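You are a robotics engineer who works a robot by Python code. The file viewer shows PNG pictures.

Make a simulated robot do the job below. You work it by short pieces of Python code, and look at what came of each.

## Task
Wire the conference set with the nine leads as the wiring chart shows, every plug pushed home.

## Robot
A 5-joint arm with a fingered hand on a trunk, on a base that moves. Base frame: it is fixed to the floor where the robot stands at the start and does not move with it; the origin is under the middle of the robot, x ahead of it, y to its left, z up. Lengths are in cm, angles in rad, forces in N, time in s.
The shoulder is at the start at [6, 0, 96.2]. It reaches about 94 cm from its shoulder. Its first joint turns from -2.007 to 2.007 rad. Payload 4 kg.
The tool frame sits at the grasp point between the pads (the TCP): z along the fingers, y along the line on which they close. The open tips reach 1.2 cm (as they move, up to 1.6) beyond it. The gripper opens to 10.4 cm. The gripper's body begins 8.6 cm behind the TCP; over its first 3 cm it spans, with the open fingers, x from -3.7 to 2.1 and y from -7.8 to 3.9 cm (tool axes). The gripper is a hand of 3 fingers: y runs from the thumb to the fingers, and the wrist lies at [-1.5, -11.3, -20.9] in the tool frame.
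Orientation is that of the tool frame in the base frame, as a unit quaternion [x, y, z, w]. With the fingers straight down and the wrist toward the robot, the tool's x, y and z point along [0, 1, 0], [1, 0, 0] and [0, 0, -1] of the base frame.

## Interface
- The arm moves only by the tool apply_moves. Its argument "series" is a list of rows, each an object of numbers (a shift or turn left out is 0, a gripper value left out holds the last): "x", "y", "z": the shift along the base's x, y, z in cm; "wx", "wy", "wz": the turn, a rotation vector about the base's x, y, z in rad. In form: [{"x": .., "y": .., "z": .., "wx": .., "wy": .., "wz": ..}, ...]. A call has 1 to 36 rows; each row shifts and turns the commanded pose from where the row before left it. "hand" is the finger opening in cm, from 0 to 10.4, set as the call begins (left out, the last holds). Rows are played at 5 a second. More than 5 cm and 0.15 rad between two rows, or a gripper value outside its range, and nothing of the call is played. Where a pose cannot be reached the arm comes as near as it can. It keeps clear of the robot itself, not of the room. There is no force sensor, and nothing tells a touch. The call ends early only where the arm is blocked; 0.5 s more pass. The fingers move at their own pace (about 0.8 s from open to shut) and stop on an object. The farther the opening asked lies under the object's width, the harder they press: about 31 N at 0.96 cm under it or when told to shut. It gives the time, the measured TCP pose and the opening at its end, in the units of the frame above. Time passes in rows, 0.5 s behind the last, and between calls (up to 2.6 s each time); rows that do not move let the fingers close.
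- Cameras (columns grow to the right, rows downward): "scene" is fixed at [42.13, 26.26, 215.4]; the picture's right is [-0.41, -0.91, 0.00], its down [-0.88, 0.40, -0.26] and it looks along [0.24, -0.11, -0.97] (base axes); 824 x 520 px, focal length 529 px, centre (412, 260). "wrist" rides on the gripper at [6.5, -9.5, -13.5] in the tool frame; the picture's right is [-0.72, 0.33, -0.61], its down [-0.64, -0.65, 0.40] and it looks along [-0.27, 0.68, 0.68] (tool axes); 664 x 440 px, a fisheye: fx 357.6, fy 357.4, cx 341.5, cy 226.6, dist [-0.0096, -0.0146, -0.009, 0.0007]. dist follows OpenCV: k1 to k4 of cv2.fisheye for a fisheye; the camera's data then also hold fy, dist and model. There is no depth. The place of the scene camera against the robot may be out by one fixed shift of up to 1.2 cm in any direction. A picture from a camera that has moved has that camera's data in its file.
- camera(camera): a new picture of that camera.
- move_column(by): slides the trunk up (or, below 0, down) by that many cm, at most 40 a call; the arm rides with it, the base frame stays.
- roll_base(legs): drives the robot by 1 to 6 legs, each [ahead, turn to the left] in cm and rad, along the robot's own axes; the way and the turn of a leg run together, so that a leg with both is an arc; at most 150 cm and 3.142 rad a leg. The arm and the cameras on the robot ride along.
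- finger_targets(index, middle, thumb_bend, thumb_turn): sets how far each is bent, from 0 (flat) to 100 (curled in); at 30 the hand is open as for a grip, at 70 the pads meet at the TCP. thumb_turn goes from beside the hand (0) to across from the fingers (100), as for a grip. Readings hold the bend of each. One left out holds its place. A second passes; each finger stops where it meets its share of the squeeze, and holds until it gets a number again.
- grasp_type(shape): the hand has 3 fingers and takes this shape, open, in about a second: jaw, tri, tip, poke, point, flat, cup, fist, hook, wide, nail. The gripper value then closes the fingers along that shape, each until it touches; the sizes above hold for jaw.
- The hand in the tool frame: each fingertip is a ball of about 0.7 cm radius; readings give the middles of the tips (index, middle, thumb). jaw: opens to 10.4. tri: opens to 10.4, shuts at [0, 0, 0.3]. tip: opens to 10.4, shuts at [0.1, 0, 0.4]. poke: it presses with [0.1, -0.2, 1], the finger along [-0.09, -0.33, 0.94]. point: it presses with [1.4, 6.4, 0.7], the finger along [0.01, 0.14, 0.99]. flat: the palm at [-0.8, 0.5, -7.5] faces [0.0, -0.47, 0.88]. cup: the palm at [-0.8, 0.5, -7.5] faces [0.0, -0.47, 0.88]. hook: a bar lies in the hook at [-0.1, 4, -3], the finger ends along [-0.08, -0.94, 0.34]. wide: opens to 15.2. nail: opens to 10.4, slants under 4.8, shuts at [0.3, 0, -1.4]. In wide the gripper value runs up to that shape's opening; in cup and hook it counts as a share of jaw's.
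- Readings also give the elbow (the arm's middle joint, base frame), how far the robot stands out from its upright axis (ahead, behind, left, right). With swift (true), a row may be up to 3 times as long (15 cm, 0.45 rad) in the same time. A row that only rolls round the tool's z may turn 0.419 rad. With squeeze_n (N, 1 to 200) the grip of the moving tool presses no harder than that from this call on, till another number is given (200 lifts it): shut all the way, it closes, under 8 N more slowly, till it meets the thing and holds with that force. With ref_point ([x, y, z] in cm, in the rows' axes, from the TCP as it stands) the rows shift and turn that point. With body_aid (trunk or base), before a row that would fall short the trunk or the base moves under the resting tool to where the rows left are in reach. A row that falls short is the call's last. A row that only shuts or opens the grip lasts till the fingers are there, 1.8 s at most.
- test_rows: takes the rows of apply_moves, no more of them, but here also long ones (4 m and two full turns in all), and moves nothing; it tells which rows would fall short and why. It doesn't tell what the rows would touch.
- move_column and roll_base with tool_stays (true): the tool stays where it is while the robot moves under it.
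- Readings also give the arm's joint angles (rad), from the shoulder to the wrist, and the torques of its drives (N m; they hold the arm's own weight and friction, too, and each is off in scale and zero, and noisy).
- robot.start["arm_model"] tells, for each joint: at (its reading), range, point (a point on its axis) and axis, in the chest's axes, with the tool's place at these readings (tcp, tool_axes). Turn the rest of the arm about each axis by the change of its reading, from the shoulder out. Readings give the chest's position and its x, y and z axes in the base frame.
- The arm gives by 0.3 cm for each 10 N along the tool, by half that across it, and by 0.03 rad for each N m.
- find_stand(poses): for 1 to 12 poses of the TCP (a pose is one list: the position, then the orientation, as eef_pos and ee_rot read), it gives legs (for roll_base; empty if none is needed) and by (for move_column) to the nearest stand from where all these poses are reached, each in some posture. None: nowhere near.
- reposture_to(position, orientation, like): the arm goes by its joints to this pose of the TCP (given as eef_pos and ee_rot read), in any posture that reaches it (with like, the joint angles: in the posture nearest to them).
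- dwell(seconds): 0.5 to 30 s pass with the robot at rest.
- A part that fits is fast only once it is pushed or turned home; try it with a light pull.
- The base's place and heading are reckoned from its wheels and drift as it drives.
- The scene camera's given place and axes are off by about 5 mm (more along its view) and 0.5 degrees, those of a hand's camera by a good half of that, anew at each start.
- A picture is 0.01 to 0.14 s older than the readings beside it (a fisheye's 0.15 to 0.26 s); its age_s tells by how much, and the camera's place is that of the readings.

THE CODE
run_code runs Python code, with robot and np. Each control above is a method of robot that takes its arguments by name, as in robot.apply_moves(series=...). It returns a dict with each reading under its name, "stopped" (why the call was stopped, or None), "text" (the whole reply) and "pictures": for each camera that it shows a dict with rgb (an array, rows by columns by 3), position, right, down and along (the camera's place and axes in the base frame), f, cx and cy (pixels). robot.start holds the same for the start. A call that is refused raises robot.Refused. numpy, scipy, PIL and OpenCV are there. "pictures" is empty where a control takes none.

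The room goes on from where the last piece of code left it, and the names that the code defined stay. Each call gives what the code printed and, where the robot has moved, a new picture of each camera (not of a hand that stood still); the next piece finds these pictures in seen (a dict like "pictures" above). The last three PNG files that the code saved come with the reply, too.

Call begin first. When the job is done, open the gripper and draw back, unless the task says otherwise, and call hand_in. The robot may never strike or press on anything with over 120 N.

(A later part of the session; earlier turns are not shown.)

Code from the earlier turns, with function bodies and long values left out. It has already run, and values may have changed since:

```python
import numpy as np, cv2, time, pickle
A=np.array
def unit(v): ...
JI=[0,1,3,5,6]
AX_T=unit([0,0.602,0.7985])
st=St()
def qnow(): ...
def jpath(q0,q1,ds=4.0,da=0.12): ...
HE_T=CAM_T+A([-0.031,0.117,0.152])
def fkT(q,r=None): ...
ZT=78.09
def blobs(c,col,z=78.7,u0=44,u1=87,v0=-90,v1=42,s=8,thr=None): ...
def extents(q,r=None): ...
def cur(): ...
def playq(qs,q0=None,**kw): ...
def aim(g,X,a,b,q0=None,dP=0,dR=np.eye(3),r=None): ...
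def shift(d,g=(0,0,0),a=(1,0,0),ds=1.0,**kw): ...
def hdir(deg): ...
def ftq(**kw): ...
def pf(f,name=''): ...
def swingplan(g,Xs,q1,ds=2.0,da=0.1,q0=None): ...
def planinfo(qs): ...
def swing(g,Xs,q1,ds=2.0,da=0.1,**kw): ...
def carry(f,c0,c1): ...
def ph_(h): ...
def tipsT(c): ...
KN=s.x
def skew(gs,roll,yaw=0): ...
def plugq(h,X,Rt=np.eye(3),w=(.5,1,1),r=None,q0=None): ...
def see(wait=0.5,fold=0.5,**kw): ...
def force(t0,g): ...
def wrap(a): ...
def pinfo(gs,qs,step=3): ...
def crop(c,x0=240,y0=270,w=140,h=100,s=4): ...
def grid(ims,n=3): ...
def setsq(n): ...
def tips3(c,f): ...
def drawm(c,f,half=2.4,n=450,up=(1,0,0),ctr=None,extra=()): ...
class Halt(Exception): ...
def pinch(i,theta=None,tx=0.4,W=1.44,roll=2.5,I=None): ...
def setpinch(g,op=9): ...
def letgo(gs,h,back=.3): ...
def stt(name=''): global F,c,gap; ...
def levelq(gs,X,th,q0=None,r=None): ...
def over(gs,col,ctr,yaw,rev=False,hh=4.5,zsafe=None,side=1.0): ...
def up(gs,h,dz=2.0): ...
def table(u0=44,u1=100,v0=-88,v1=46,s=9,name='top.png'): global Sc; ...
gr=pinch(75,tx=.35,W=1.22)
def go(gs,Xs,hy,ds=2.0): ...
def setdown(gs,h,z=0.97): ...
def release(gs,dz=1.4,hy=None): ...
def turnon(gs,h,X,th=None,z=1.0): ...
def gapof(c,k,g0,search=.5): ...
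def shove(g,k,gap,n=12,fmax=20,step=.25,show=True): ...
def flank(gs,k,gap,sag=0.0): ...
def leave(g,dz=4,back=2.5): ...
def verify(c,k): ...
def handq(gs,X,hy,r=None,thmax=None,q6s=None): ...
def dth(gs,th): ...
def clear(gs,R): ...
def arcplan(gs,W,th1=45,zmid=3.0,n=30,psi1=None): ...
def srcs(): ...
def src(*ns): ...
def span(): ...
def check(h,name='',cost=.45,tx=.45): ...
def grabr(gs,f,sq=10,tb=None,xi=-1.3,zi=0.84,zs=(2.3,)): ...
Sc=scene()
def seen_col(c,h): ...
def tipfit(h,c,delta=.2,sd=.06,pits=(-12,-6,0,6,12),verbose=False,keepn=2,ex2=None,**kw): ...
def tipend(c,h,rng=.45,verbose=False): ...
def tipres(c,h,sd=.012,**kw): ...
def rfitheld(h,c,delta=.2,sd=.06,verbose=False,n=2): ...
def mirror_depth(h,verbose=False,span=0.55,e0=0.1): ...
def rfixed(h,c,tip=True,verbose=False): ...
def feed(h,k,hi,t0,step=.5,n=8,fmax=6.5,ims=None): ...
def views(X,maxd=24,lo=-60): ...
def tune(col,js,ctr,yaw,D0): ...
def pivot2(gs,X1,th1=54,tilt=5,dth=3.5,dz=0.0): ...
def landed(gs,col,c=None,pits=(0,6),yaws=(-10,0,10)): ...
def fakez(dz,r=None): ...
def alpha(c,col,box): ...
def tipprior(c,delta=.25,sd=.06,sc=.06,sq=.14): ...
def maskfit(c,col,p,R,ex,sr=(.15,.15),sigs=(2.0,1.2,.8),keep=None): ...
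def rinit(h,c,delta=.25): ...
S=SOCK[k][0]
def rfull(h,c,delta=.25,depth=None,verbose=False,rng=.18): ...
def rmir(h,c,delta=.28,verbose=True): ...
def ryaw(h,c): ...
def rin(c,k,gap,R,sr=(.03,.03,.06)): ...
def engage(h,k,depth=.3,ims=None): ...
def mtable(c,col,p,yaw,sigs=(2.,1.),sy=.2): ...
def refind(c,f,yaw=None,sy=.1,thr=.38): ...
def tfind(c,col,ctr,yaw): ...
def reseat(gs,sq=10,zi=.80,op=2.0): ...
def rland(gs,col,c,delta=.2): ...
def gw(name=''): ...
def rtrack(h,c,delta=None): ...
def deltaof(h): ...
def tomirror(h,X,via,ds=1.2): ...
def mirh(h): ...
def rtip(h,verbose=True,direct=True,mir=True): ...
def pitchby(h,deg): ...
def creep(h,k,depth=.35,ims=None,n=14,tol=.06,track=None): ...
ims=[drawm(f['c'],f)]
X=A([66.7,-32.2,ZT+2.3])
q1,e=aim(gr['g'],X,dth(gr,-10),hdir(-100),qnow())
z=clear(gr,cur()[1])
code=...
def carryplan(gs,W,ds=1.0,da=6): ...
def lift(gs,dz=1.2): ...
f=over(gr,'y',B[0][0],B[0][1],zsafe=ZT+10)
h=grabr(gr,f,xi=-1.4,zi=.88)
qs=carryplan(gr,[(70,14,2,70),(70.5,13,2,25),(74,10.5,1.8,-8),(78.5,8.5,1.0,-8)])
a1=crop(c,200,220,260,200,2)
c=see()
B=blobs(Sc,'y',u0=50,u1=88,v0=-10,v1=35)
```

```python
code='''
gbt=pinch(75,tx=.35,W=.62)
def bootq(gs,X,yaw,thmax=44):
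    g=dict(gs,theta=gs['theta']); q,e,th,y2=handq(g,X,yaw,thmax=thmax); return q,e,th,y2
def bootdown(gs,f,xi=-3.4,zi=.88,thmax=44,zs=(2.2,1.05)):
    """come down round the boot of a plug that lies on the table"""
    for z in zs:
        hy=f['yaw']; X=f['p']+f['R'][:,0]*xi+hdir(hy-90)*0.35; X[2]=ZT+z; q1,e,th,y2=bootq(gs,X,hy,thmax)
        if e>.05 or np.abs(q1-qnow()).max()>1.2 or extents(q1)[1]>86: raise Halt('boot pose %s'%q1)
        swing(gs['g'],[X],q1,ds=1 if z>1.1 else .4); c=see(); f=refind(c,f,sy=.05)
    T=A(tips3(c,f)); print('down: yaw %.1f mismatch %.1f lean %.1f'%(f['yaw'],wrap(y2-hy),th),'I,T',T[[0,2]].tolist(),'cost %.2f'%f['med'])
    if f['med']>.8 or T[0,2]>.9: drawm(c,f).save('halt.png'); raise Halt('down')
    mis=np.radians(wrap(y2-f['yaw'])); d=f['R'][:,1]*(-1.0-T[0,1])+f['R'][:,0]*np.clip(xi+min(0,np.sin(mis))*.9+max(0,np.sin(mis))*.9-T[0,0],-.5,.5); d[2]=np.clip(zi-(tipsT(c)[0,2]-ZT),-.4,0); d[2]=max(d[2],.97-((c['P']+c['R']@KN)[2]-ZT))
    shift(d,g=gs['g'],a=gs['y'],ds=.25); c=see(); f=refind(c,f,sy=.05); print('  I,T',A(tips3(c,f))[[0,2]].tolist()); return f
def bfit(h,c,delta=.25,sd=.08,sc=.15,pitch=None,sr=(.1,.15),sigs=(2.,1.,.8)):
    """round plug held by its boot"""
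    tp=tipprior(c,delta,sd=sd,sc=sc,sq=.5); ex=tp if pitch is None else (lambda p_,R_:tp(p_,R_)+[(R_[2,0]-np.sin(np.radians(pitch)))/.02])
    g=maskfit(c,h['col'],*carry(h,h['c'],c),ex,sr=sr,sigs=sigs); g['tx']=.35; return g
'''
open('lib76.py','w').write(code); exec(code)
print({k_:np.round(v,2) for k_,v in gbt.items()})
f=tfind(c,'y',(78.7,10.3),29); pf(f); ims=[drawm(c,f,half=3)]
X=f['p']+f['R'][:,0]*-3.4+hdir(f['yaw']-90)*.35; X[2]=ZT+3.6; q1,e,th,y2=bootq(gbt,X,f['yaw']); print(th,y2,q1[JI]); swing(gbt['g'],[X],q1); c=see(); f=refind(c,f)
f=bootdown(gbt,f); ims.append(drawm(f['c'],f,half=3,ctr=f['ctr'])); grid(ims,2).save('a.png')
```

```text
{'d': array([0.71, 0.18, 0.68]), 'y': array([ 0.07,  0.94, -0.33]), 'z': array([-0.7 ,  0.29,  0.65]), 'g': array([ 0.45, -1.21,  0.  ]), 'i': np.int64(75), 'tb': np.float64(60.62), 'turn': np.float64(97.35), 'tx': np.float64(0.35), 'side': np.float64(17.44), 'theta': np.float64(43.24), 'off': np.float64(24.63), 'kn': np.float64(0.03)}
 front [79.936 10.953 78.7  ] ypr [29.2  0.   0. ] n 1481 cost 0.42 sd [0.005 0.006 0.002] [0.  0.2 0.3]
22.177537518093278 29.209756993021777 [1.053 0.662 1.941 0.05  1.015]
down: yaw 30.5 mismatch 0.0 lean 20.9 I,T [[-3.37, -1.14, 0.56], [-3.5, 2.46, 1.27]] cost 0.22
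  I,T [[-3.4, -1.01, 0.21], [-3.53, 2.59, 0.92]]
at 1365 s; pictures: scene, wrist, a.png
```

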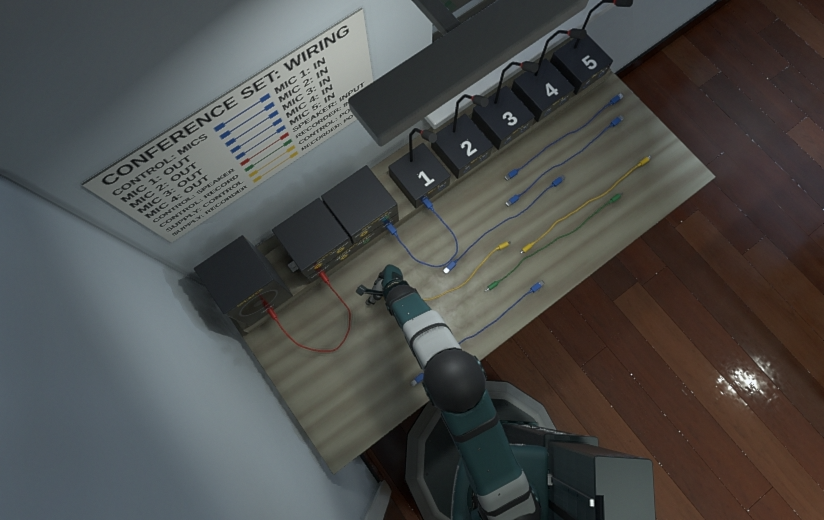

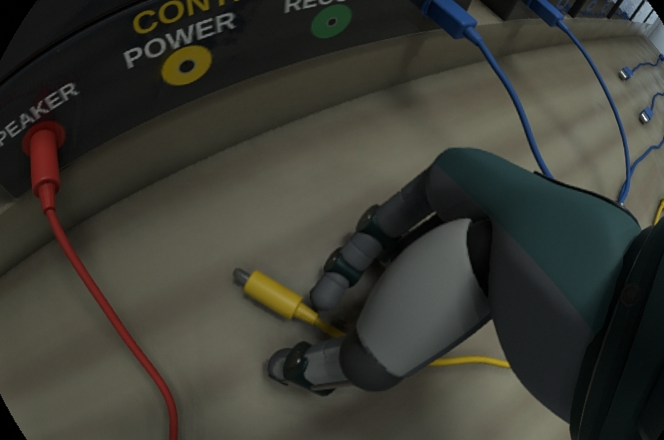

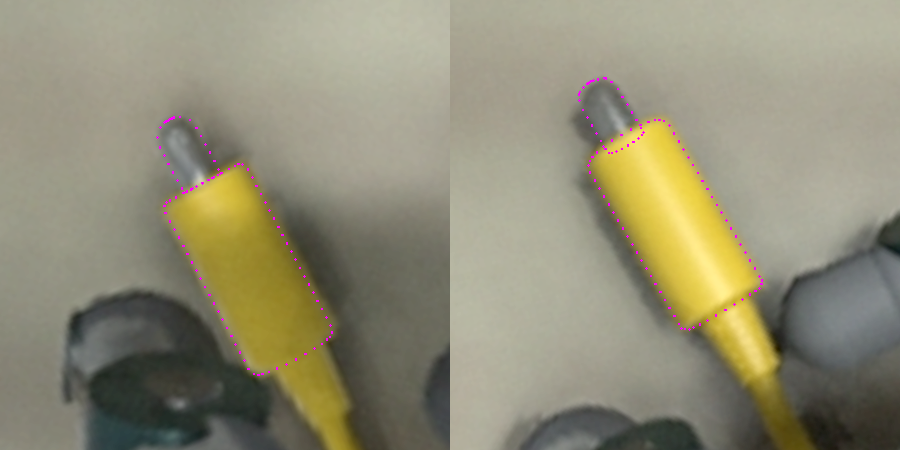

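```python
code='''
def bootq(gs,X,yaw,th=35):
    q,e=levelq(gs,X,th); y=fkT(q)[1]@gs['y']; return q,e,th,np.degrees(np.arctan2(y[1],y[0]))+90
def bootclose(gs,f,sq=10,tb=71):
    t0=tq(); ftq(thumb_bend=gs['tb']-3); setsq(sq); ftq(thumb_bend=tb); c=see(.6); gw('closed'); print('  heights',np.round(tipsT(c)[[0,2],2]-ZT,2),'F',np.round(force(t0,gs['g']),1))
    g=maskfit(c,f['col'],f['p'],f['R'],lambda p_,R_:[((p_-R_[:,0]*1.3)[2]-ZT-.62)/.05],sr=(.05,.2),sigs=(3,1.6,.8)); g['tx']=.35; ph_(g); return g
'''
open('lib77.py','w').write(code); exec(code)
shift(hdir(f['yaw']-90)*.3+[0,0,1.2],g=gbt['g'],a=gbt['y']); f=bootdown(gbt,f,thmax=35); ims=[drawm(f['c'],f,half=3,ctr=f['ctr'])]
h=bootclose(gbt,f); ims.append(drawm(h['c'],h,half=3,ctr=f['ctr']))
shift([0,0,1.5],g=gbt['g'],a=gbt['y'],ds=.4); c=see(); gw(); h=bfit(h,c); ph_(h); ims.append(drawm(c,h,half=3,ctr=h['p']-h['R'][:,0]*1.3)); grid(ims,3).save('a.png')
```

```text
down: yaw 29.9 mismatch -11.7 lean 35.0 I,T [[-3.59, -1.17, 0.46], [-3.13, 2.42, 1.11]] cost 0.20
  I,T [[-3.53, -1.01, 0.32], [-3.08, 2.58, 0.95]]
closed width 0.09 bend [75.0, 100.0, 69.0, 99.0] [ 0.69 -0.27 -0.35] [ 0.38 -1.65  0.49] span 1.65
  heights [1.16 0.78] F [ 1.3 -1.9 -4.5]
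  held: tip [ 3.942 -1.364  3.002] axis [ 0.783 -0.149  0.604] theta 25.9 side 26.2 ypr [34.7  4.  -0.2] cost 3.41 I,M,T [[-3.78, -0.58, 0.51], [-8.21, -0.51, 3.92], [-3.31, 0.95, 0.11]]
 width 0.0 bend [74.0, 100.0, 68.0, 100.0] [ 0.5  -0.01 -0.22] [ 0.17 -0.97  0.25] span 1.12
  held: tip [ 2.821 -0.717  4.025] axis [0.617 0.02  0.787] theta 44.3 side 23.5 ypr [ 29.7 -12.7  -0.8] cost 0.71 I,M,T [[-3.81, -1.02, 0.49], [-9.0, -1.18, 2.79], [-3.66, 0.07, 0.28]]
at 1375 s; pictures: scene, wrist, a.png
```

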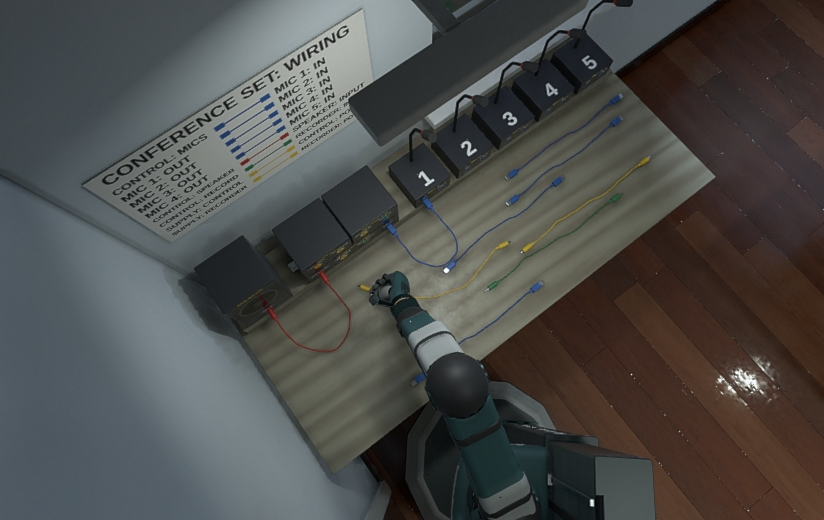

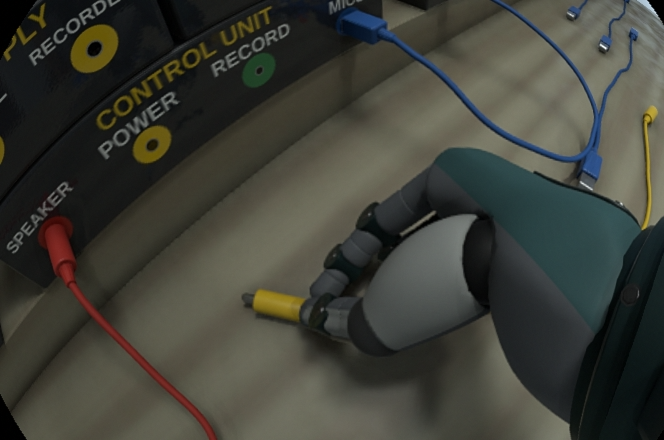

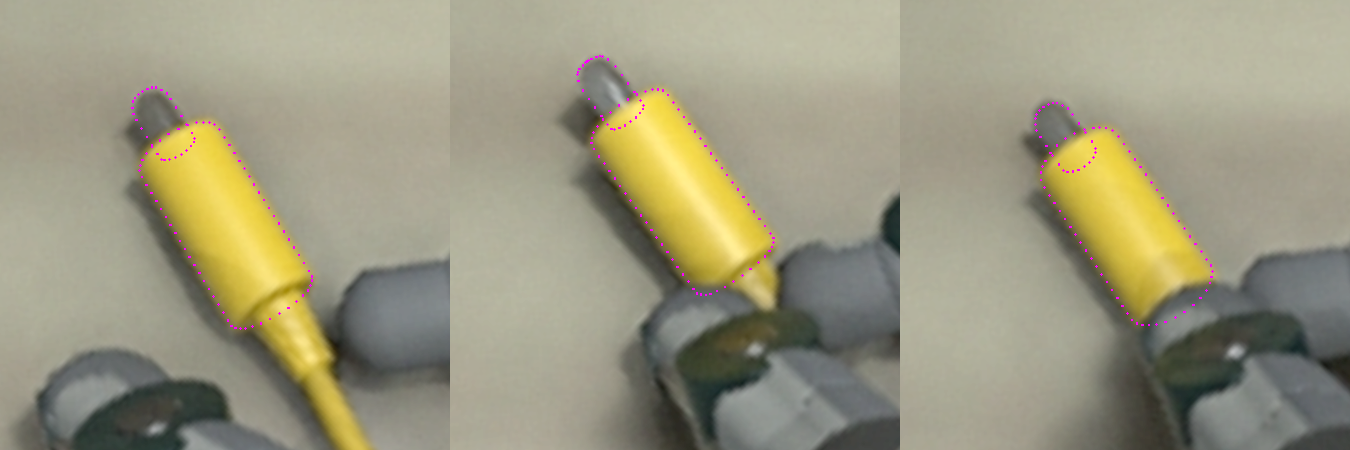

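```python
setsq(200); ftq(thumb_bend=46); shift([0,0,1],g=gbt['g'],a=gbt['y'])
last=None
for j,cc in enumerate(st.log):
    r_=cc['r']; T=A(r_['fingertips']); s_=np.linalg.norm(T[0]-T[2]); G=cc['P']+cc['R']@((T[0]+T[2])/2)
    if r_['bend'][1]>95 and 1.9<s_<2.9 and 72<=r_['bend'][0]<=77 and G[2]>ZT+1.5 and r_['time_s']<1000:
        key=(round(r_['grip_width'],1),r_['bend'][2])
        if key!=last: print(j,r_['time_s'],'w',r_['grip_width'],r_['bend'],T[0],T[2],'span %.2f'%s_,np.round(G,1))
        last=key
```

```text
Traceback (most recent call last):
  File "code238", line 4, in <module>
    r_=cc['r']; T=A(r_['fingertips']); s_=np.linalg.norm(T[0]-T[2]); G=cc['P']+cc['R']@((T[0]+T[2])/2)
                                                                       ~~^^^^^
KeyError: 'P'
at 1377 s; pictures: scene, wrist
```

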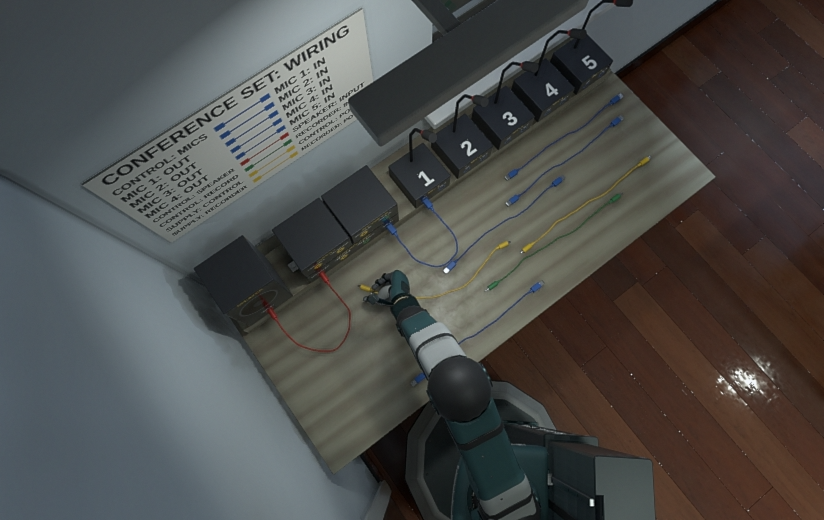

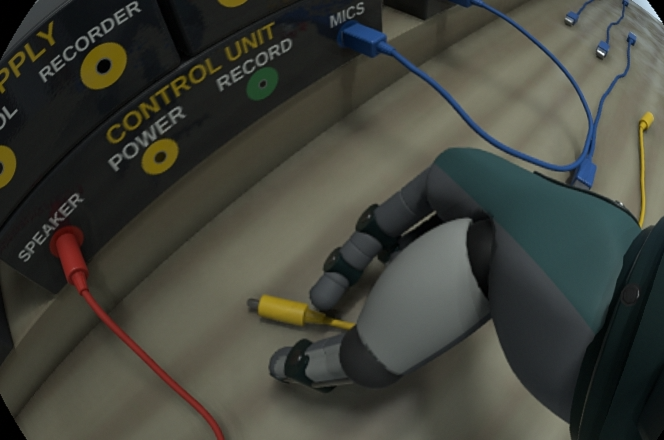

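```python
last=None
for j,cc in enumerate(st.log):
    if 'P' not in cc or 'fingertips' not in cc['r'] or 'bend' not in cc['r']: continue
    r_=cc['r']; T=A(r_['fingertips']); s_=np.linalg.norm(T[0]-T[2]); G=cc['P']+cc['R']@((T[0]+T[2])/2)
    if 1.9<s_<2.95 and G[2]>ZT+1.5 and r_['time_s']<1000:
        key=(round(r_['grip_width'],1),r_['bend'][2])
        if key!=last: print(j,r_['time_s'],'w',r_['grip_width'],r_['bend'],T[0],T[2],'span %.2f'%s_,np.round(G,1))
        last=key
```

```text
80. ]
47 263.9 w 1.35 [78.0, 79.0, 69.0, 100.0] [ 0.51 -0.93 -0.94] [-0.38 -3.09  0.41] span 2.70 [58.6 -2.  80. ]
50 271.8 w 1.39 [79.0, 84.0, 56.0, 100.0] [ 0.49 -1.1  -1.29] [-0.21 -3.26  0.47] span 2.87 [62.5  0.6 80.3]
55 284.2 w 1.1 [76.0, 100.0, 55.0, 100.0] [ 0.46 -0.66 -0.61] [-0.04 -2.98  0.27] span 2.53 [80.7  2.2 79.9]
63 298.9 w 1.34 [74.0, 100.0, 55.0, 100.0] [ 0.56 -0.18 -0.2 ] [-0.05 -2.99  0.25] span 2.91 [80.7  2.1 79.9]
67 306.6 w 1.05 [76.0, 100.0, 57.0, 100.0] [ 0.53 -0.67 -0.51] [ 0.04 -3.04  0.15] span 2.51 [80.   2.2 80. ]
73 319.3 w 1.17 [75.0, 98.0, 57.0, 100.0] [ 0.52 -0.39 -0.44] [ 0.04 -3.04  0.15] span 2.76 [80.   2.2 79.9]
76 325.7 w 0.96 [77.0, 97.0, 57.0, 100.0] [ 0.52 -0.81 -0.74] [ 0.04 -3.04  0.15] span 2.45 [80.   2.2 79.9]
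97 363.9 w 1.14 [74.0, 100.0, 59.0, 100.0] [ 0.38 -0.17 -0.17] [ 0.04 -2.72  0.3 ] span 2.62 [63.1  2.9 80.3]
116 392.4 w 0.91 [73.0, 100.0, 66.0, 100.0] [ 0.85  0.08 -0.05] [-0.06 -2.12  0.39] span 2.42 [ 86.1 -15.9  85.7]
117 393.6 w 0.88 [73.0, 100.0, 65.0, 100.0] [0.86 0.11 0.05] [-0.12 -2.14  0.37] span 2.47 [ 86.1 -15.8  85.7]
118 394.7 w 0.89 [73.0, 100.0, 64.0, 100.0] [ 1.01  0.15 -0.1 ] [-0.12 -2.14  0.37] span 2.60 [ 86.2 -15.9  85.9]
119 395.9 w 0.89 [73.0, 100.0, 63.0, 100.0] [ 1.01  0.15 -0.1 ] [-0.14 -1.95  0.41] span 2.45 [ 86.4 -16.   85.8]
124 404.4 w 0.56 [74.0, 100.0, 62.0, 100.0] [ 0.47 -0.2  -0.2 ] [ 0.02 -2.23  0.34] span 2.15 [ 83.6 -15.8  85.4]
127 408.2 w 0.81 [74.0, 100.0, 59.0, 100.0] [ 0.5  -0.27 -0.15] [-0.24 -2.27  0.25] span 2.17 [ 84.  -15.5  85.3]
128 409.4 w 0.83 [74.0, 100.0, 58.0, 100.0] [ 0.55 -0.24 -0.26] [-0.36 -2.42  0.2 ] span 2.41 [ 84.1 -15.5  85.4]
129 410.6 w 1.17 [74.0, 100.0, 58.0, 100.0] [ 0.5  -0.1  -0.12] [-0.21 -2.58  0.3 ] span 2.61 [ 84.6 -15.4  85.4]
132 416.9 w 0.86 [74.0, 100.0, 57.0, 100.0] [ 0.51 -0.33 -0.16] [ 0.04 -2.5   0.35] span 2.28 [ 83.7 -15.6  85.5]
133 418.4 w 0.62 [74.0, 100.0, 68.0, 100.0] [ 0.42 -0.44 -0.25] [ 0.02 -2.3   0.5 ] span 2.05 [ 83.8 -15.6  85.5]
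134 419.9 w 0.54 [74.0, 100.0, 63.0, 100.0] [ 0.54 -0.36 -0.1 ] [-0.03 -2.23  0.34] span 2.00 [ 83.9 -15.6  85.4]
135 421.6 w 0.64 [75.0, 100.0, 70.0, 98.0] [ 0.49 -0.58 -0.32] [ 0.37 -2.52  0.38] span 2.07 [ 84.2 -15.6  85.6]
136 422.6 w 0.65 [75.0, 100.0, 70.0, 99.0] [ 0.49 -0.58 -0.32] [ 0.28 -2.61  0.49] span 2.20 [ 84.3 -15.5  85.7]
138 425.0 w 0.76 [75.0, 100.0, 70.0, 99.0] [ 0.49 -0.58 -0.32] [ 0.22 -2.69  0.5 ] span 2.28 [ 84.8 -15.5  85.7]
141 432.3 w 1.33 [75.0, 100.0, 55.0, 100.0] [ 0.51 -0.4  -0.26] [ 0.04 -3.08  0.14] span 2.75 [ 85.2 -15.6  85.5]
142 434.9 w 1.14 [74.0, 100.0, 60.0, 100.0] [ 0.54 -0.06 -0.31] [ 0.17 -2.59  0.36] span 2.64 [ 85.4 -15.7  85.2]
143 437.3 w 0.97 [75.0, 100.0, 58.0, 100.0] [ 0.53 -0.47 -0.39] [ 0.08 -2.8   0.36] span 2.49 [ 85.3 -15.5  85.4]
144 439.5 w 0.84 [76.0, 100.0, 58.0, 100.0] [ 0.51 -0.54 -0.4 ] [ 0.23 -2.71  0.39] span 2.33 [ 85.3 -15.5  85.4]
146 442.3 w 1.04 [74.0, 100.0, 58.0, 100.0] [ 0.56  0.08 -0.3 ] [-0.3  -2.17  0.28] span 2.48 [ 85.7 -16.   85.1]
147 443.5 w 0.8 [75.0, 100.0, 57.0, 100.0] [ 0.58 -0.51 -0.24] [ 0.18 -2.6   0.39] span 2.22 [ 86.2 -15.6  85.2]
154 452.6 w 0.98 [74.0, 100.0, 59.0, 100.0] [ 0.51 -0.3  -0.33] [-0.09 -2.5   0.36] span 2.38 [ 85.  -15.7  85.3]
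158 456.2 w 0.94 [75.0, 100.0, 59.0, 100.0] [ 0.45 -0.26 -0.31] [-0.09 -2.56  0.44] span 2.48 [ 85.  -15.7  85.3]
160 458.4 w 0.93 [75.0, 100.0, 58.0, 100.0] [ 0.54 -0.32 -0.43] [-0.08 -2.57  0.22] span 2.42 [ 85.4 -15.6  85.5]
161 459.6 w 0.86 [74.0, 100.0, 59.0, 100.0] [ 0.31 -0.16 -0.21] [-0.07 -2.5   0.34] span 2.43 [ 85.8 -15.7  85.3]
192 525.2 w 1.24 [74.0, 100.0, 57.0, 99.0] [ 0.66 -0.25 -0.12] [ 0.3  -2.87  0.42] span 2.70 [65.7  8.7 83.9]
199 540.6 w 1.15 [74.0, 100.0, 57.0, 99.0] [ 0.66 -0.34 -0.11] [ 0.29 -2.8   0.37] span 2.53 [85.1 -6.  85.6]
200 541.9 w 1.05 [74.0, 100.0, 58.0, 100.0] [ 0.46 -0.13 -0.21] [-0.42 -2.59  0.27] span 2.66 [84.9 -6.  85.5]
201 543.2 w 1.08 [74.0, 100.0, 55.0, 100.0] [ 0.59 -0.18 -0.12] [ 0.12 -2.75  0.26] span 2.64 [85.3 -6.1 85.7]
204 553.5 w 1.16 [74.0, 100.0, 55.0, 100.0] [ 0.6  -0.13 -0.13] [ 0.12 -2.75  0.26] span 2.69 [65.1  7.1 82.6]
214 595.5 w 1.03 [75.0, 74.0, 69.0, 100.0] [ 0.53 -0.4  -0.28] [-0.17 -2.73  0.4 ] span 2.53 [64.9  7.2 81.4]
215 597.0 w 1.12 [75.0, 75.0, 67.0, 100.0] [ 0.69 -0.49 -0.48] [-0.25 -2.66  0.37] span 2.51 [64.9  7.2 81.5]
220 632.0 w 1.18 [75.0, 75.0, 70.0, 100.0] [ 0.61 -0.42 -0.36] [-0.22 -2.94  0.4 ] span 2.76 [64.5  6.5 82.4]
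222 637.5 w 1.26 [75.0, 75.0, 69.0, 100.0] [ 0.51 -0.26 -0.41] [-0.29 -2.81  0.49] span 2.82 [77.6  2.8 79.9]
276 731.9 w 1.14 [72.0, 78.0, 69.0, 95.0] [0.46 0.09 0.09] [ 1.21 -2.37  0.47] span 2.60 [77.   5.1 81.9]
277 733.3 w 1.01 [72.0, 77.0, 69.0, 97.0] [0.59 0.06 0.07] [ 0.66 -2.29  0.53] span 2.40 [76.9  4.9 81.8]
278 734.7 w 0.8 [73.0, 78.0, 69.0, 100.0] [ 0.36  0.17 -0.01] [ 0.1  -2.06  0.46] span 2.29 [76.7  4.6 81.6]
279 737.1 w 0.86 [73.0, 77.0, 68.0, 94.0] [0.55 0.11 0.05] [ 1.34 -2.12  0.41] span 2.39 [77.2  5.  82. ]
283 745.0 w 0.68 [73.0, 77.0, 66.0, 94.0] [0.8 0.1 0. ] [ 1.27 -1.98  0.35] span 2.16 [77.2  5.  82.2]
290 772.3 w 1.12 [74.0, 100.0, 66.0, 100.0] [ 0.49 -0.21 -0.19] [-0.1  -2.63  0.39] span 2.56 [80.4  4.6 82. ]
291 776.0 w 1.12 [74.0, 100.0, 59.0, 100.0] [ 0.49 -0.21 -0.19] [-0.1  -2.7   0.28] span 2.60 [82.5 -4.1 85.8]
299 785.5 w 1.04 [74.0, 100.0, 59.0, 100.0] [ 0.42 -0.31 -0.21] [-0.1  -2.7   0.28] span 2.49 [85.2 -4.2 85.9]
301 787.9 w 1.03 [74.0, 100.0, 66.0, 100.0] [ 0.42 -0.31 -0.21] [-0.19 -2.73  0.43] span 2.58 [85.6 -4.2 85.7]
302 789.4 w 1.21 [73.0, 100.0, 67.0, 100.0] [ 0.57  0.01 -0.08] [-0.16 -2.47  0.34] span 2.62 [85.7 -4.2 85.8]
305 794.2 w 1.21 [73.0, 100.0, 68.0, 100.0] [ 0.44 -0.02 -0.1 ] [-0.31 -2.52  0.51] span 2.68 [83.2 -4.3 85.5]
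313 819.7 w 0.77 [74.0, 100.0, 64.0, 100.0] [ 0.65 -0.21 -0.17] [-1.23 -1.45  0.08] span 2.27 [79.   3.8 81.5]
314 827.0 w 0.74 [74.0, 100.0, 65.0, 100.0] [ 0.65 -0.21 -0.17] [-1.46 -1.11 -0.02] span 2.30 [82.8 -4.4 84.4]
322 853.7 w 0.98 [74.0, 100.0, 60.0, 99.0] [ 0.39 -0.24 -0.33] [ 0.38 -2.61  0.43] span 2.49 [80.7  3.5 81. ]
342 886.0 w 0.66 [75.0, 100.0, 60.0, 98.0] [ 0.46 -0.35 -0.33] [ 0.46 -2.39  0.45] span 2.18 [84.6 -4.1 86.4]
346 893.4 w 0.88 [75.0, 100.0, 56.0, 99.0] [ 0.57 -0.4  -0.4 ] [ 0.46 -2.65  0.27] span 2.35 [83.1 -3.8 86.6]
349 897.2 w 0.52 [75.0, 100.0, 60.0, 99.0] [ 0.57 -0.4  -0.4 ] [ 0.39 -2.27  0.48] span 2.07 [83.3 -4.  85.2]
350 898.3 w 0.57 [75.0, 100.0, 57.0, 99.0] [ 0.57 -0.4  -0.4 ] [ 0.31 -2.41  0.28] span 2.14 [83.4 -4.1 85.5]
351 899.4 w 0.6 [75.0, 100.0, 68.0, 99.0] [ 0.47 -0.38 -0.32] [ 0.4  -2.46  0.5 ] span 2.24 [83.5 -3.9 85.4]
353 902.5 w 0.72 [75.0, 100.0, 59.0, 99.0] [ 0.51 -0.21 -0.37] [ 0.38 -2.32  0.39] span 2.25 [83.9 -4.  85.6]
354 904.3 w 0.58 [76.0, 100.0, 59.0, 99.0] [ 0.48 -0.59 -0.5 ] [ 0.43 -2.51  0.43] span 2.13 [84.  -3.8 85.8]
355 906.1 w 0.54 [77.0, 100.0, 58.0, 99.0] [ 0.47 -0.76 -0.6 ] [ 0.26 -2.58  0.28] span 2.03 [84.2 -3.8 85.8]
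356 907.4 w 0.3 [76.0, 100.0, 60.0, 100.0] [ 0.47 -0.33 -0.61] [ 0.25 -2.01  0.3 ] span 1.92 [84.2 -4.  85.8]
363 931.0 w 0.72 [74.0, 100.0, 68.0, 100.0] [ 0.42 -0.12 -0.37] [ 0.24 -2.19  0.55] span 2.27 [70.4 16.  80.8]
367 948.1 w 0.63 [74.0, 100.0, 68.0, 99.0] [ 0.42 -0.12 -0.37] [ 0.28 -2.08  0.55] span 2.17 [75.4 30.  79.6]
376 973.4 w 0.75 [74.0, 100.0, 68.0, 98.0] [ 0.51 -0.3  -0.23] [ 0.47 -2.39  0.52] span 2.22 [79.6 30.8 80.7]
384 985.3 w 0.74 [74.0, 100.0, 68.0, 99.0] [ 0.51 -0.3  -0.23] [ 0.42 -2.39  0.54] span 2.23 [84.2 32.3 85.8]
385 986.4 w 0.75 [74.0, 100.0, 68.0, 99.0] [ 0.51 -0.3  -0.23] [ 0.42 -2.39  0.54] span 2.23 [84.6 32.2 85.8]
387 988.6 w 0.65 [74.0, 100.0, 67.0, 99.0] [ 0.51 -0.3  -0.23] [ 0.3  -2.34  0.34] span 2.13 [85.4 32.2 85.9]
388 989.6 w 0.57 [74.0, 100.0, 62.0, 99.0] [ 0.51 -0.3  -0.23] [ 0.42 -2.33  0.44] span 2.14 [85.9 32.1 86.1]
391 999.6 w 0.6 [75.0, 100.0, 58.0, 99.0] [ 0.52 -0.39 -0.47] [ 0.43 -2.38  0.35] span 2.15 [82.7 32.5 85.4]
at 1377 s; pictures: none, as the robot has not moved
```

```python
c=see(); f=tfind(c,'y',h['p']-h['R'][:,0]*1.3,30); pf(f); setpinch(gr,op=10)
X=f['p']+f['R'][:,0]*-1.4+hdir(f['yaw']-90)*.3; X[2]=ZT+3; q1,e,th,y2=handq(gr,X,f['yaw']); swing(gr['g'],[X],q1); c=see(); f=refind(c,f)
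h=grabr(gr,f,xi=-1.45,zi=.88); gw(); ims=[crop(h['c'],250,260,130,120,3)]; t0=tq()
for j in range(5):
    shift([0,0,-.12],g=gr['g'],a=gr['y']); c=see(); F=force(t0,gr['g']); gw('%s kn %.2f F %s'%(np.round(tipsT(c)[[0,2],2]-ZT,2),(c['P']+c['R']@KN)[2]-ZT,np.round(F,1))); ims.append(crop(c,250,260,130,120,3))
    if F[2]<-9: break
grid(ims,3).save('a.png')
```

```text
front [80.315 10.68  78.701] ypr [33.  0. -0.] n 1510 cost 0.18 sd [0.005 0.006 0.002] [0.  0.2 0.3]
down: yaw 33.4 mismatch 0.0 lean 25.6 I,T [[-1.36, -1.49, 0.4], [-1.58, 2.25, 0.71]] cost 0.52
  index height 0.89 F [-0.5  0.2  0.2] [ 0.5  -0.36 -0.25]
  closed: heights [1.24 0.85] span 2.24 F [ 1.   0.4 -3.7]
  held: tip [ 2.469 -1.152  1.356] axis [0.896 0.042 0.441] theta 24.2 side 22.9 ypr [35.6  0.9 -0. ] cost 0.65 I,M,T [[-1.5, -1.0, 0.47], [-5.19, -1.87, 4.47], [-1.55, 1.2, 0.07]]
 width 0.8 bend [75.0, 100.0, 69.0, 99.0] [ 0.55 -0.4  -0.37] [ 0.17 -2.44  0.48] span 2.24
[1.42 0.91] kn 2.09 F [-0.1  1.6 -1.6] width 0.75 bend [75.0, 100.0, 68.0, 99.0] [ 0.86 -0.45 -0.43] [ 0.3  -2.52  0.47] span 2.33
[1.18 0.82] kn 2.00 F [-0.7  1.  -1.8] width 0.82 bend [75.0, 100.0, 68.0, 99.0] [ 0.6  -0.42 -0.4 ] [ 0.36 -2.6   0.52] span 2.38
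[1.23 0.78] kn 2.06 F [-2.3 -0.5 -3.2] width 0.82 bend [75.0, 100.0, 68.0, 99.0] [ 0.53 -0.46 -0.41] [ 0.29 -2.42  0.56] span 2.20
[1.14 0.74] kn 2.03 F [-2.3  1.8 -5.3] width 0.79 bend [75.0, 100.0, 68.0, 99.0] [ 0.53 -0.38 -0.37] [ 0.29 -2.42  0.56] span 2.25
[1.11 0.75] kn 2.03 F [-2.3  3.4 -7. ] width 0.82 bend [75.0, 100.0, 61.0, 99.0] [ 0.41 -0.4  -0.39] [ 0.29 -2.42  0.56] span 2.24
at 1394 s; pictures: scene, wrist, a.png
```

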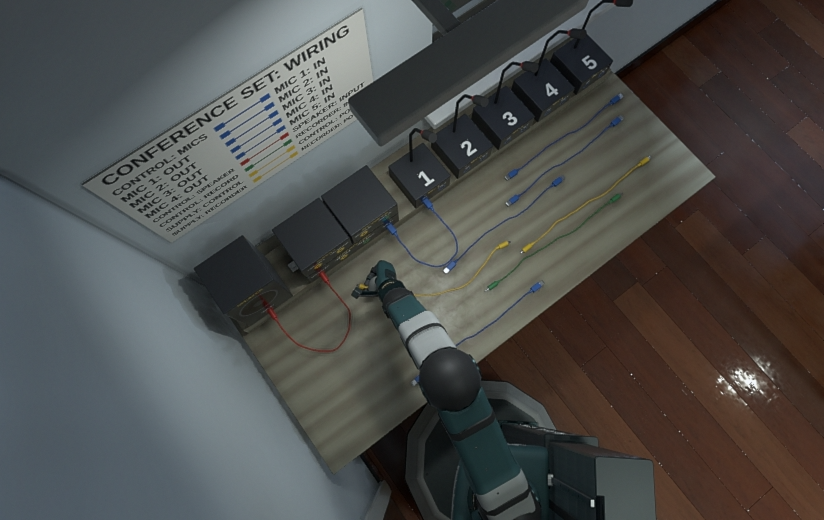

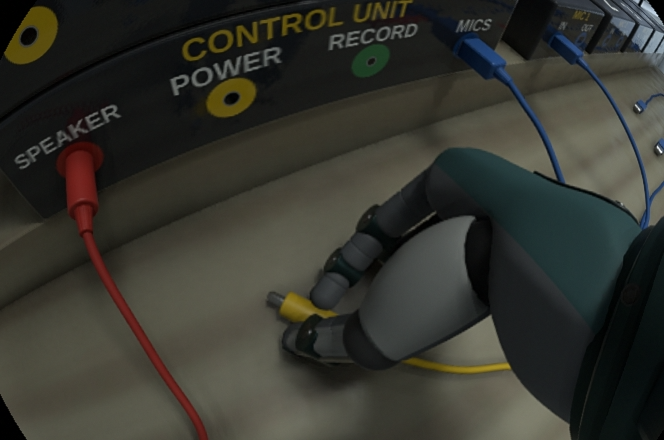

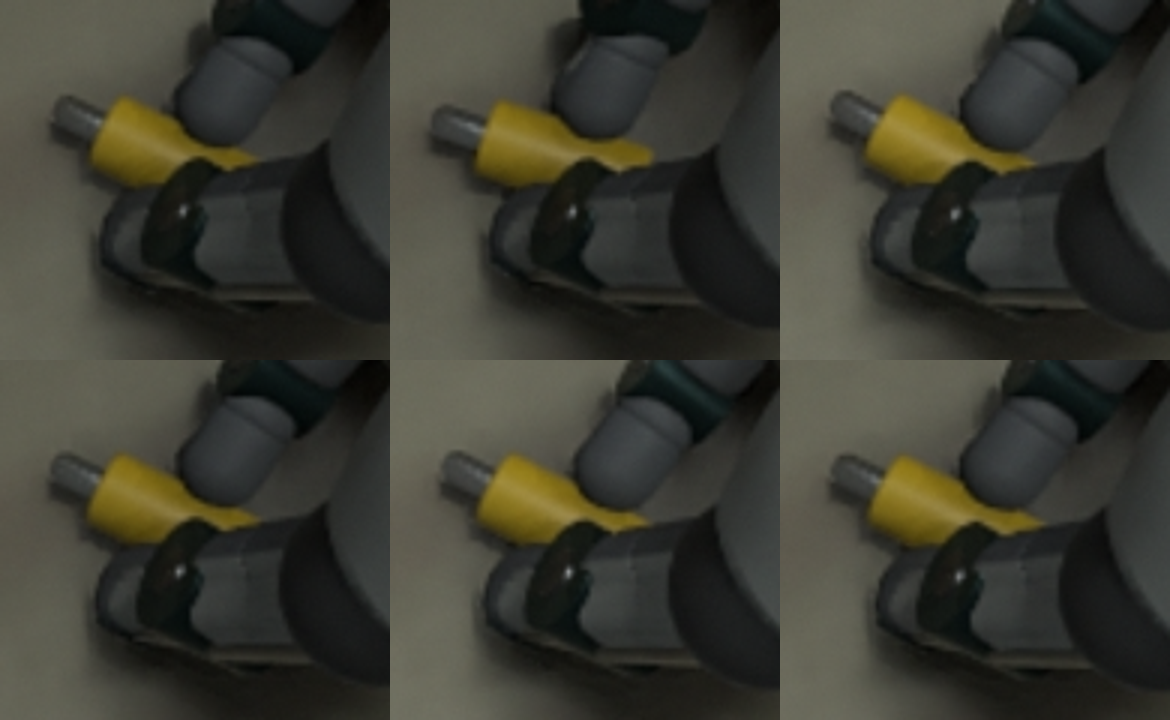

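```python
code='''
IL=A([.5,-.38,-.36]); TL=A([.29,-2.5,.5])
def loaded(th=33):
    y=unit(IL-TL); z0=unit(AX_T-y*(AX_T@y)); x0=np.cross(y,z0); t=np.radians(th); d=x0*np.cos(t)+z0*np.sin(t)
    return skew(dict(d=d,y=y,z=np.cross(d,y),g=(IL+TL)/2,i=75,tb=gr['tb'],turn=gr['turn'],tx=.35,ld=True),0)
gl=loaded(36)
if '_clear0' not in globals(): _clear0=clear
def clear(gs,R):
    if not gs.get('ld'): return _clear0(gs,R)
    return max(r-(R@(p-gs['g']))[2] for p,r in ((IL,.78),(IL+A([.08,1.36,-.78]),.9),(TL,.75),(KN,.97)))
'''
open('lib78.py','w').write(code); exec(code)
print({k_:np.round(v,2) for k_,v in gl.items()},-(KN-gl['g'])@gl['z'])
G=cur()[0]+cur()[1]@gl['g']; qs=pivot2(gl,G[:2]+[.3,0],th1=33,tilt=0,dz=-.12,dth=1.2); pinfo(gl,qs,2)
for q_ in (qs[:len(qs)//2],qs[len(qs)//2:]):
    playq(q_); c=see(); F=force(t0,gl['g']); gw('%s kn %.2f F %s'%(np.round(tipsT(c)[[0,2],2]-ZT,2),(c['P']+c['R']@KN)[2]-ZT,np.round(F,1)))
ims=[crop(c,250,260,130,120,3)]
for j in range(4):
    shift([0,0,-.12],g=gl['g'],a=gl['y']); c=see(); F=force(t0,gl['g']); gw('%s kn %.2f F %s'%(np.round(tipsT(c)[[0,2],2]-ZT,2),(c['P']+c['R']@KN)[2]-ZT,np.round(F,1))); ims.append(crop(c,250,260,130,120,3))
    if F[2]<-9: break
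grid(ims,3).save('a.png')
```

```text
Traceback (most recent call last):
  File "code241", line 13, in <module>
    print({k_:np.round(v,2) for k_,v in gl.items()},-(KN-gl['g'])@gl['z'])
              ~~~~~~~~^^^^^
numpy._core._exceptions._UFuncOutputCastingError: Cannot cast ufunc 'multiply' output from dtype('float64') to dtype('bool') with casting rule 'same_kind'
at 1394 s; pictures: none, as the robot has not moved
```

```python
print(gl['side'],-(KN-gl['g'])@gl['z'])
G=cur()[0]+cur()[1]@gl['g']; qs=pivot2(gl,G[:2]+[.3,0],th1=33,tilt=0,dz=-.12,dth=1.2); pinfo(gl,qs,2)
for q_ in (qs[:len(qs)//2],qs[len(qs)//2:]):
    playq(q_); c=see(); F=force(t0,gl['g']); gw('%s kn %.2f F %s'%(np.round(tipsT(c)[[0,2],2]-ZT,2),(c['P']+c['R']@KN)[2]-ZT,np.round(F,1)))
ims=[crop(c,250,260,130,120,3)]
for j in range(4):
    shift([0,0,-.12],g=gl['g'],a=gl['y']); c=see(); F=force(t0,gl['g']); gw('%s kn %.2f F %s'%(np.round(tipsT(c)[[0,2],2]-ZT,2),(c['P']+c['R']@KN)[2]-ZT,np.round(F,1))); ims.append(crop(c,250,260,130,120,3))
    if F[2]<-9: break
grid(ims,3).save('a.png')
```

```text
14.86873190020424 0.09032584930721886
  th 26.9 tilt 5.8 yaw 29.6 knuckle z 1.69 [ 1.031  0.761  1.905 -0.101  1.025]
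  th 28.1 tilt 1.9 yaw 23.0 knuckle z 1.18 [ 1.032  0.765  1.911 -0.097  1.157]
  th 29.7 tilt -0.0 yaw 18.9 knuckle z 0.93 [ 1.032  0.768  1.927 -0.126  1.242]
  th 31.9 tilt -0.0 yaw 17.4 knuckle z 0.85 [ 1.031  0.771  1.949 -0.185  1.274]
  th 33.0 tilt -0.0 yaw 16.7 knuckle z 0.82 [ 1.031  0.773  1.958 -0.215  1.289]
[0.75 0.79] kn 0.94 F [-2.6  0.8 -5. ] width 1.11 bend [76.0, 100.0, 58.0, 99.0] [ 0.52 -0.59 -0.47] [ 0.29 -3.05  0.48] span 2.65
[0.76 0.73] kn 0.75 F [-2.8 -5.3 -3.7] width 1.21 bend [76.0, 99.0, 68.0, 99.0] [ 0.54 -0.54 -0.53] [ 0.27 -3.13  0.55] span 2.82
[0.79 0.66] kn 0.77 F [-3.2 -4.3 -6. ] width 1.24 bend [76.0, 99.0, 69.0, 99.0] [ 0.54 -0.54 -0.53] [ 0.25 -3.09  0.64] span 2.82
[0.81 0.75] kn 0.79 F [-4.5  2.7 -6.5] width 1.25 bend [76.0, 100.0, 69.0, 99.0] [ 0.54 -0.54 -0.53] [ 0.21 -3.13  0.54] span 2.82
[0.79 0.71] kn 0.78 F [-2.5  5.4 -9.3] width 1.25 bend [76.0, 100.0, 70.0, 99.0] [ 0.54 -0.54 -0.53] [ 0.3  -3.1   0.63] span 2.82
at 1401 s; pictures: scene, wrist, a.png
```

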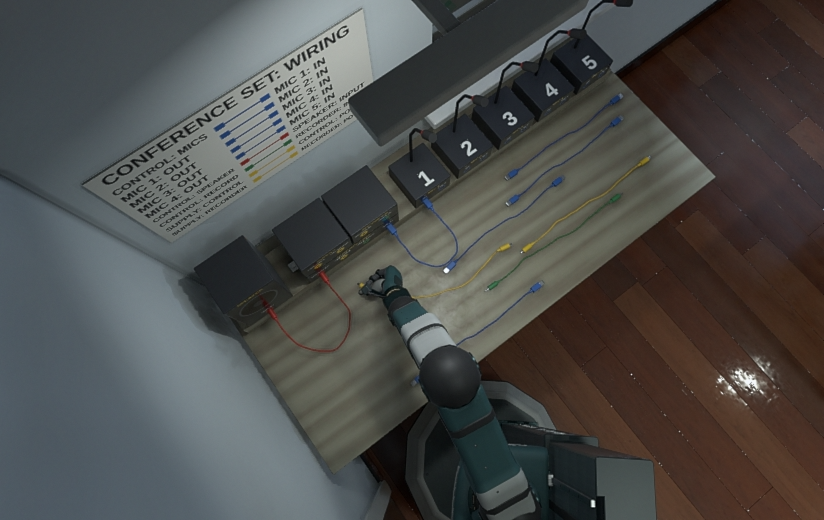

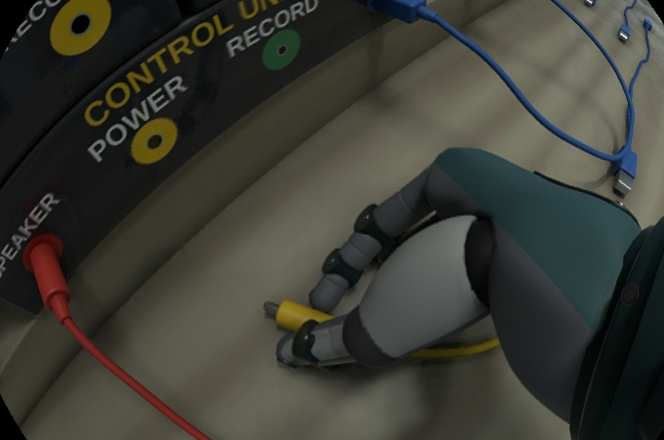

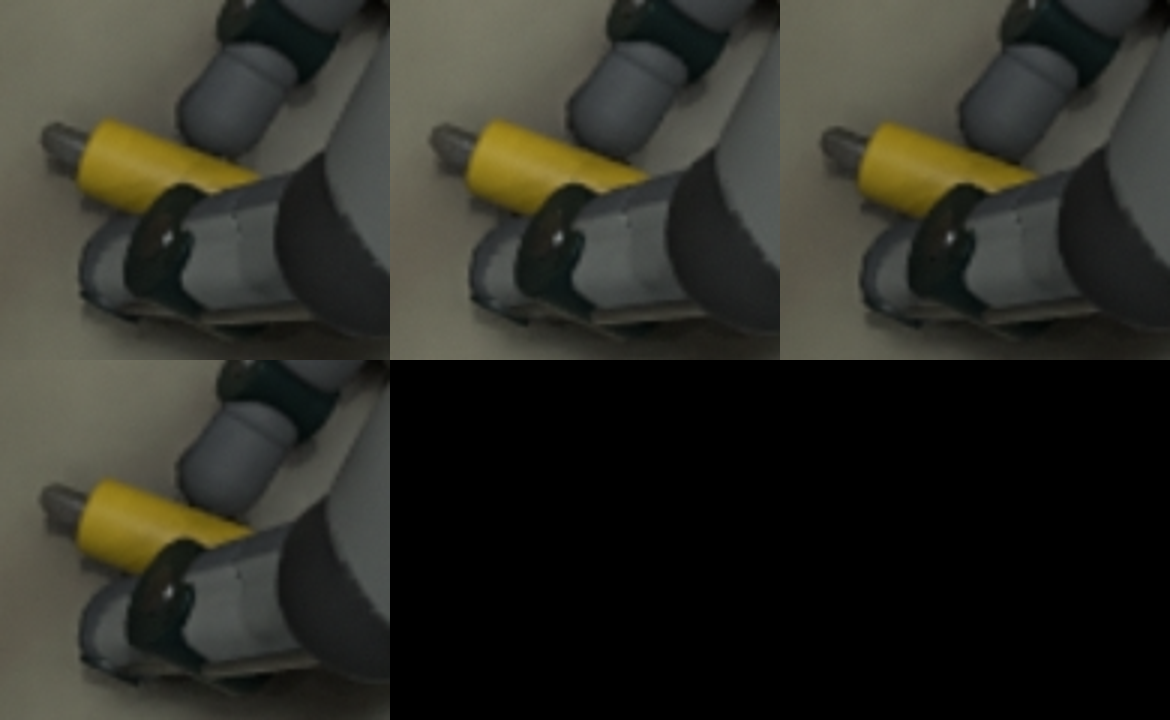

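```python
ims=[]
for dz in (.3,.2,.15,.15,.15,.3,.6):
    shift([0,0,dz],g=gl['g'],a=gl['y']); c=see(); F=force(t0,gl['g']); gw('%s F %s'%(np.round(tipsT(c)[[0,2],2]-ZT,2),np.round(F,1))); ims.append(crop(c,250,260,130,120,3))
grid(ims,4).save('a.png')
```

```text
[0.71 0.81] F [-2.4  3.2 -6.8] width 1.24 bend [76.0, 100.0, 70.0, 99.0] [ 0.48 -0.44 -0.39] [ 0.25 -2.98  0.54] span 2.71
[0.77 0.71] F [-4.1  0.1 -2.6] width 1.21 bend [75.0, 100.0, 70.0, 99.0] [ 0.47 -0.49 -0.41] [ 0.18 -2.9   0.62] span 2.64
[0.79 0.73] F [-1.9 -0.8 -2.8] width 1.21 bend [75.0, 100.0, 70.0, 99.0] [ 0.47 -0.49 -0.41] [ 0.18 -2.9   0.62] span 2.64
[0.78 0.72] F [-2.1 -0.1  0.6] width 1.16 bend [75.0, 100.0, 70.0, 99.0] [ 0.51 -0.55 -0.35] [ 0.32 -2.88  0.71] span 2.57
[0.65 0.63] F [-2.8 -0.1  1.3] width 1.24 bend [75.0, 100.0, 33.0, 99.0] [ 0.51 -0.28 -0.29] [ 0.19 -2.91  0.75] span 2.85
[0.96 0.67] F [-1.9 -0.3  3.7] width 1.08 bend [75.0, 100.0, 32.0, 100.0] [ 0.71 -0.41 -0.25] [ 0.07 -2.7   0.77] span 2.59
[1.63 1.31] F [-1.5 -0.3  3.2] width 0.98 bend [75.0, 100.0, 70.0, 100.0] [ 0.52 -0.49 -0.41] [ 0.   -2.54  0.62] span 2.35
at 1410 s; pictures: scene, wrist, a.png
```

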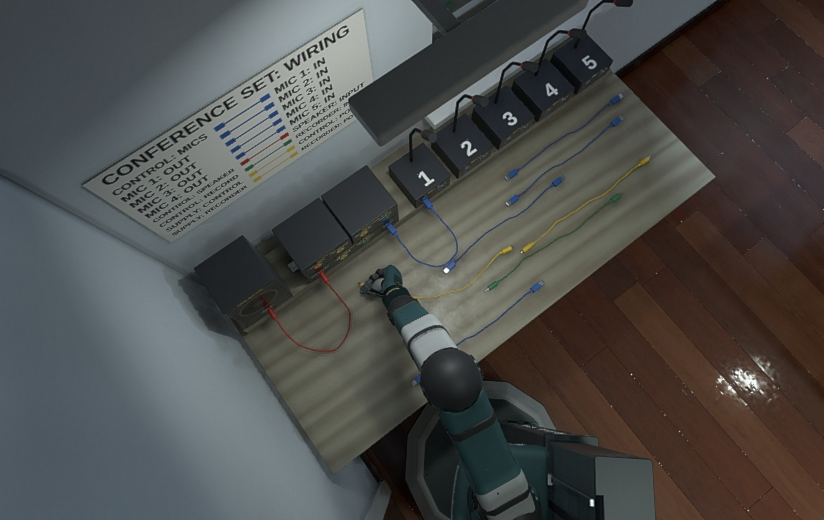

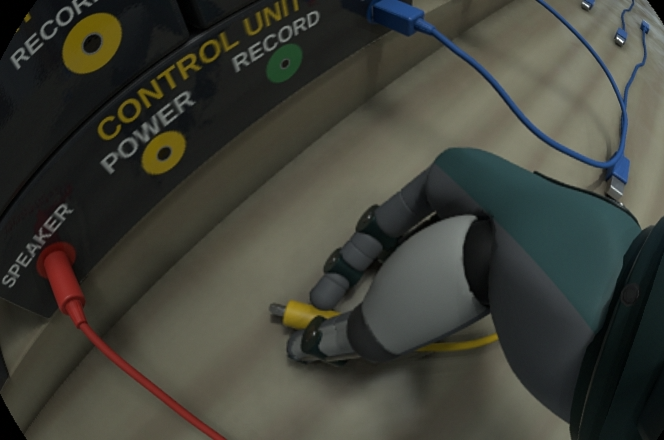

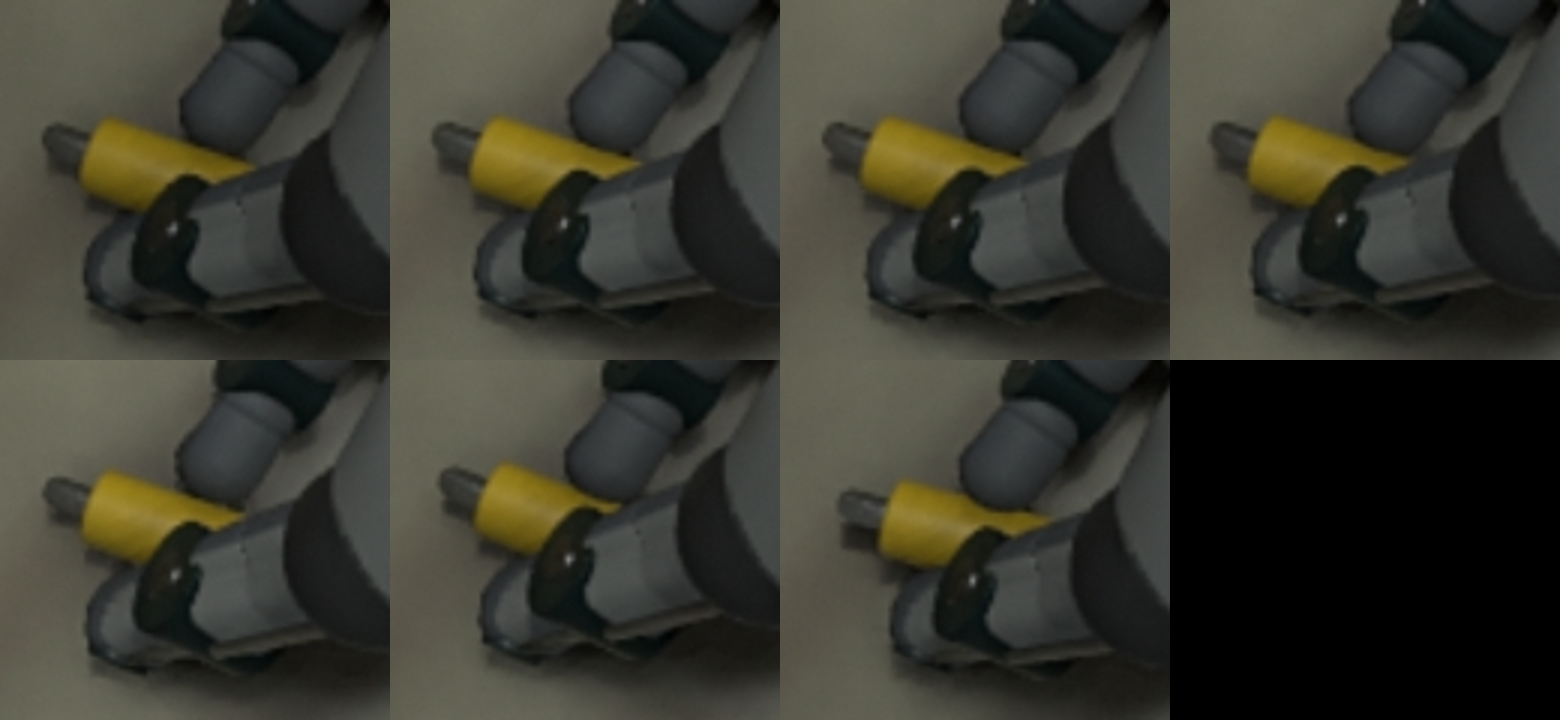

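```python
h=rland(gl,'y',c,.2); print(tipend(c,h,.2,True)[2:])
g=maskfit(c,'y',h['p'],h['R'],tipprior(c,.2,sd=.05,sc=.12,sq=.3),sr=(.2,.1),sigs=(1.2,.8)); ph_(g)
q1,e,yp=plugq(h,S,q0=qnow()); P,R=fkT(q1); print(q1[JI],e,yp,'camera',P+R@HE_T-S,extents(q1))
grid([drawm(c,h),drawm(c,g)],2).save('a.png')
```

```text
held: tip [ 2.093 -1.575  1.484] axis [ 0.812 -0.068  0.579] theta 26.8 side 20.8 ypr [28.3  2.8 -0.3] cost 0.72 I,M,T [[-1.5, -1.08, 0.26], [-5.7, -1.97, 3.76], [-1.19, 1.22, -0.08]]
   tip end -0.030 contrast 61 view angle 76
(-0.030077602812503743, np.float64(61.04233937487074))
  held: tip [ 2.133 -1.616  1.502] axis [ 0.82  -0.096  0.565] theta 25.0 side 21.3 ypr [29.5  4.3 -0.3] cost 6.68 I,M,T [[-1.56, -1.07, 0.3], [-5.69, -1.87, 3.9], [-1.21, 1.23, -0.04]]
[0.892 0.589 1.733 0.385 2.007] 1.2951578393624306e-13 [ 0.     0.    22.482] camera [-4.503 -4.185 16.196] (np.float64(88.40493049367451), np.float64(85.84553313500729), np.float64(20.044152145436314))
at 1410 s; pictures: a.png
```

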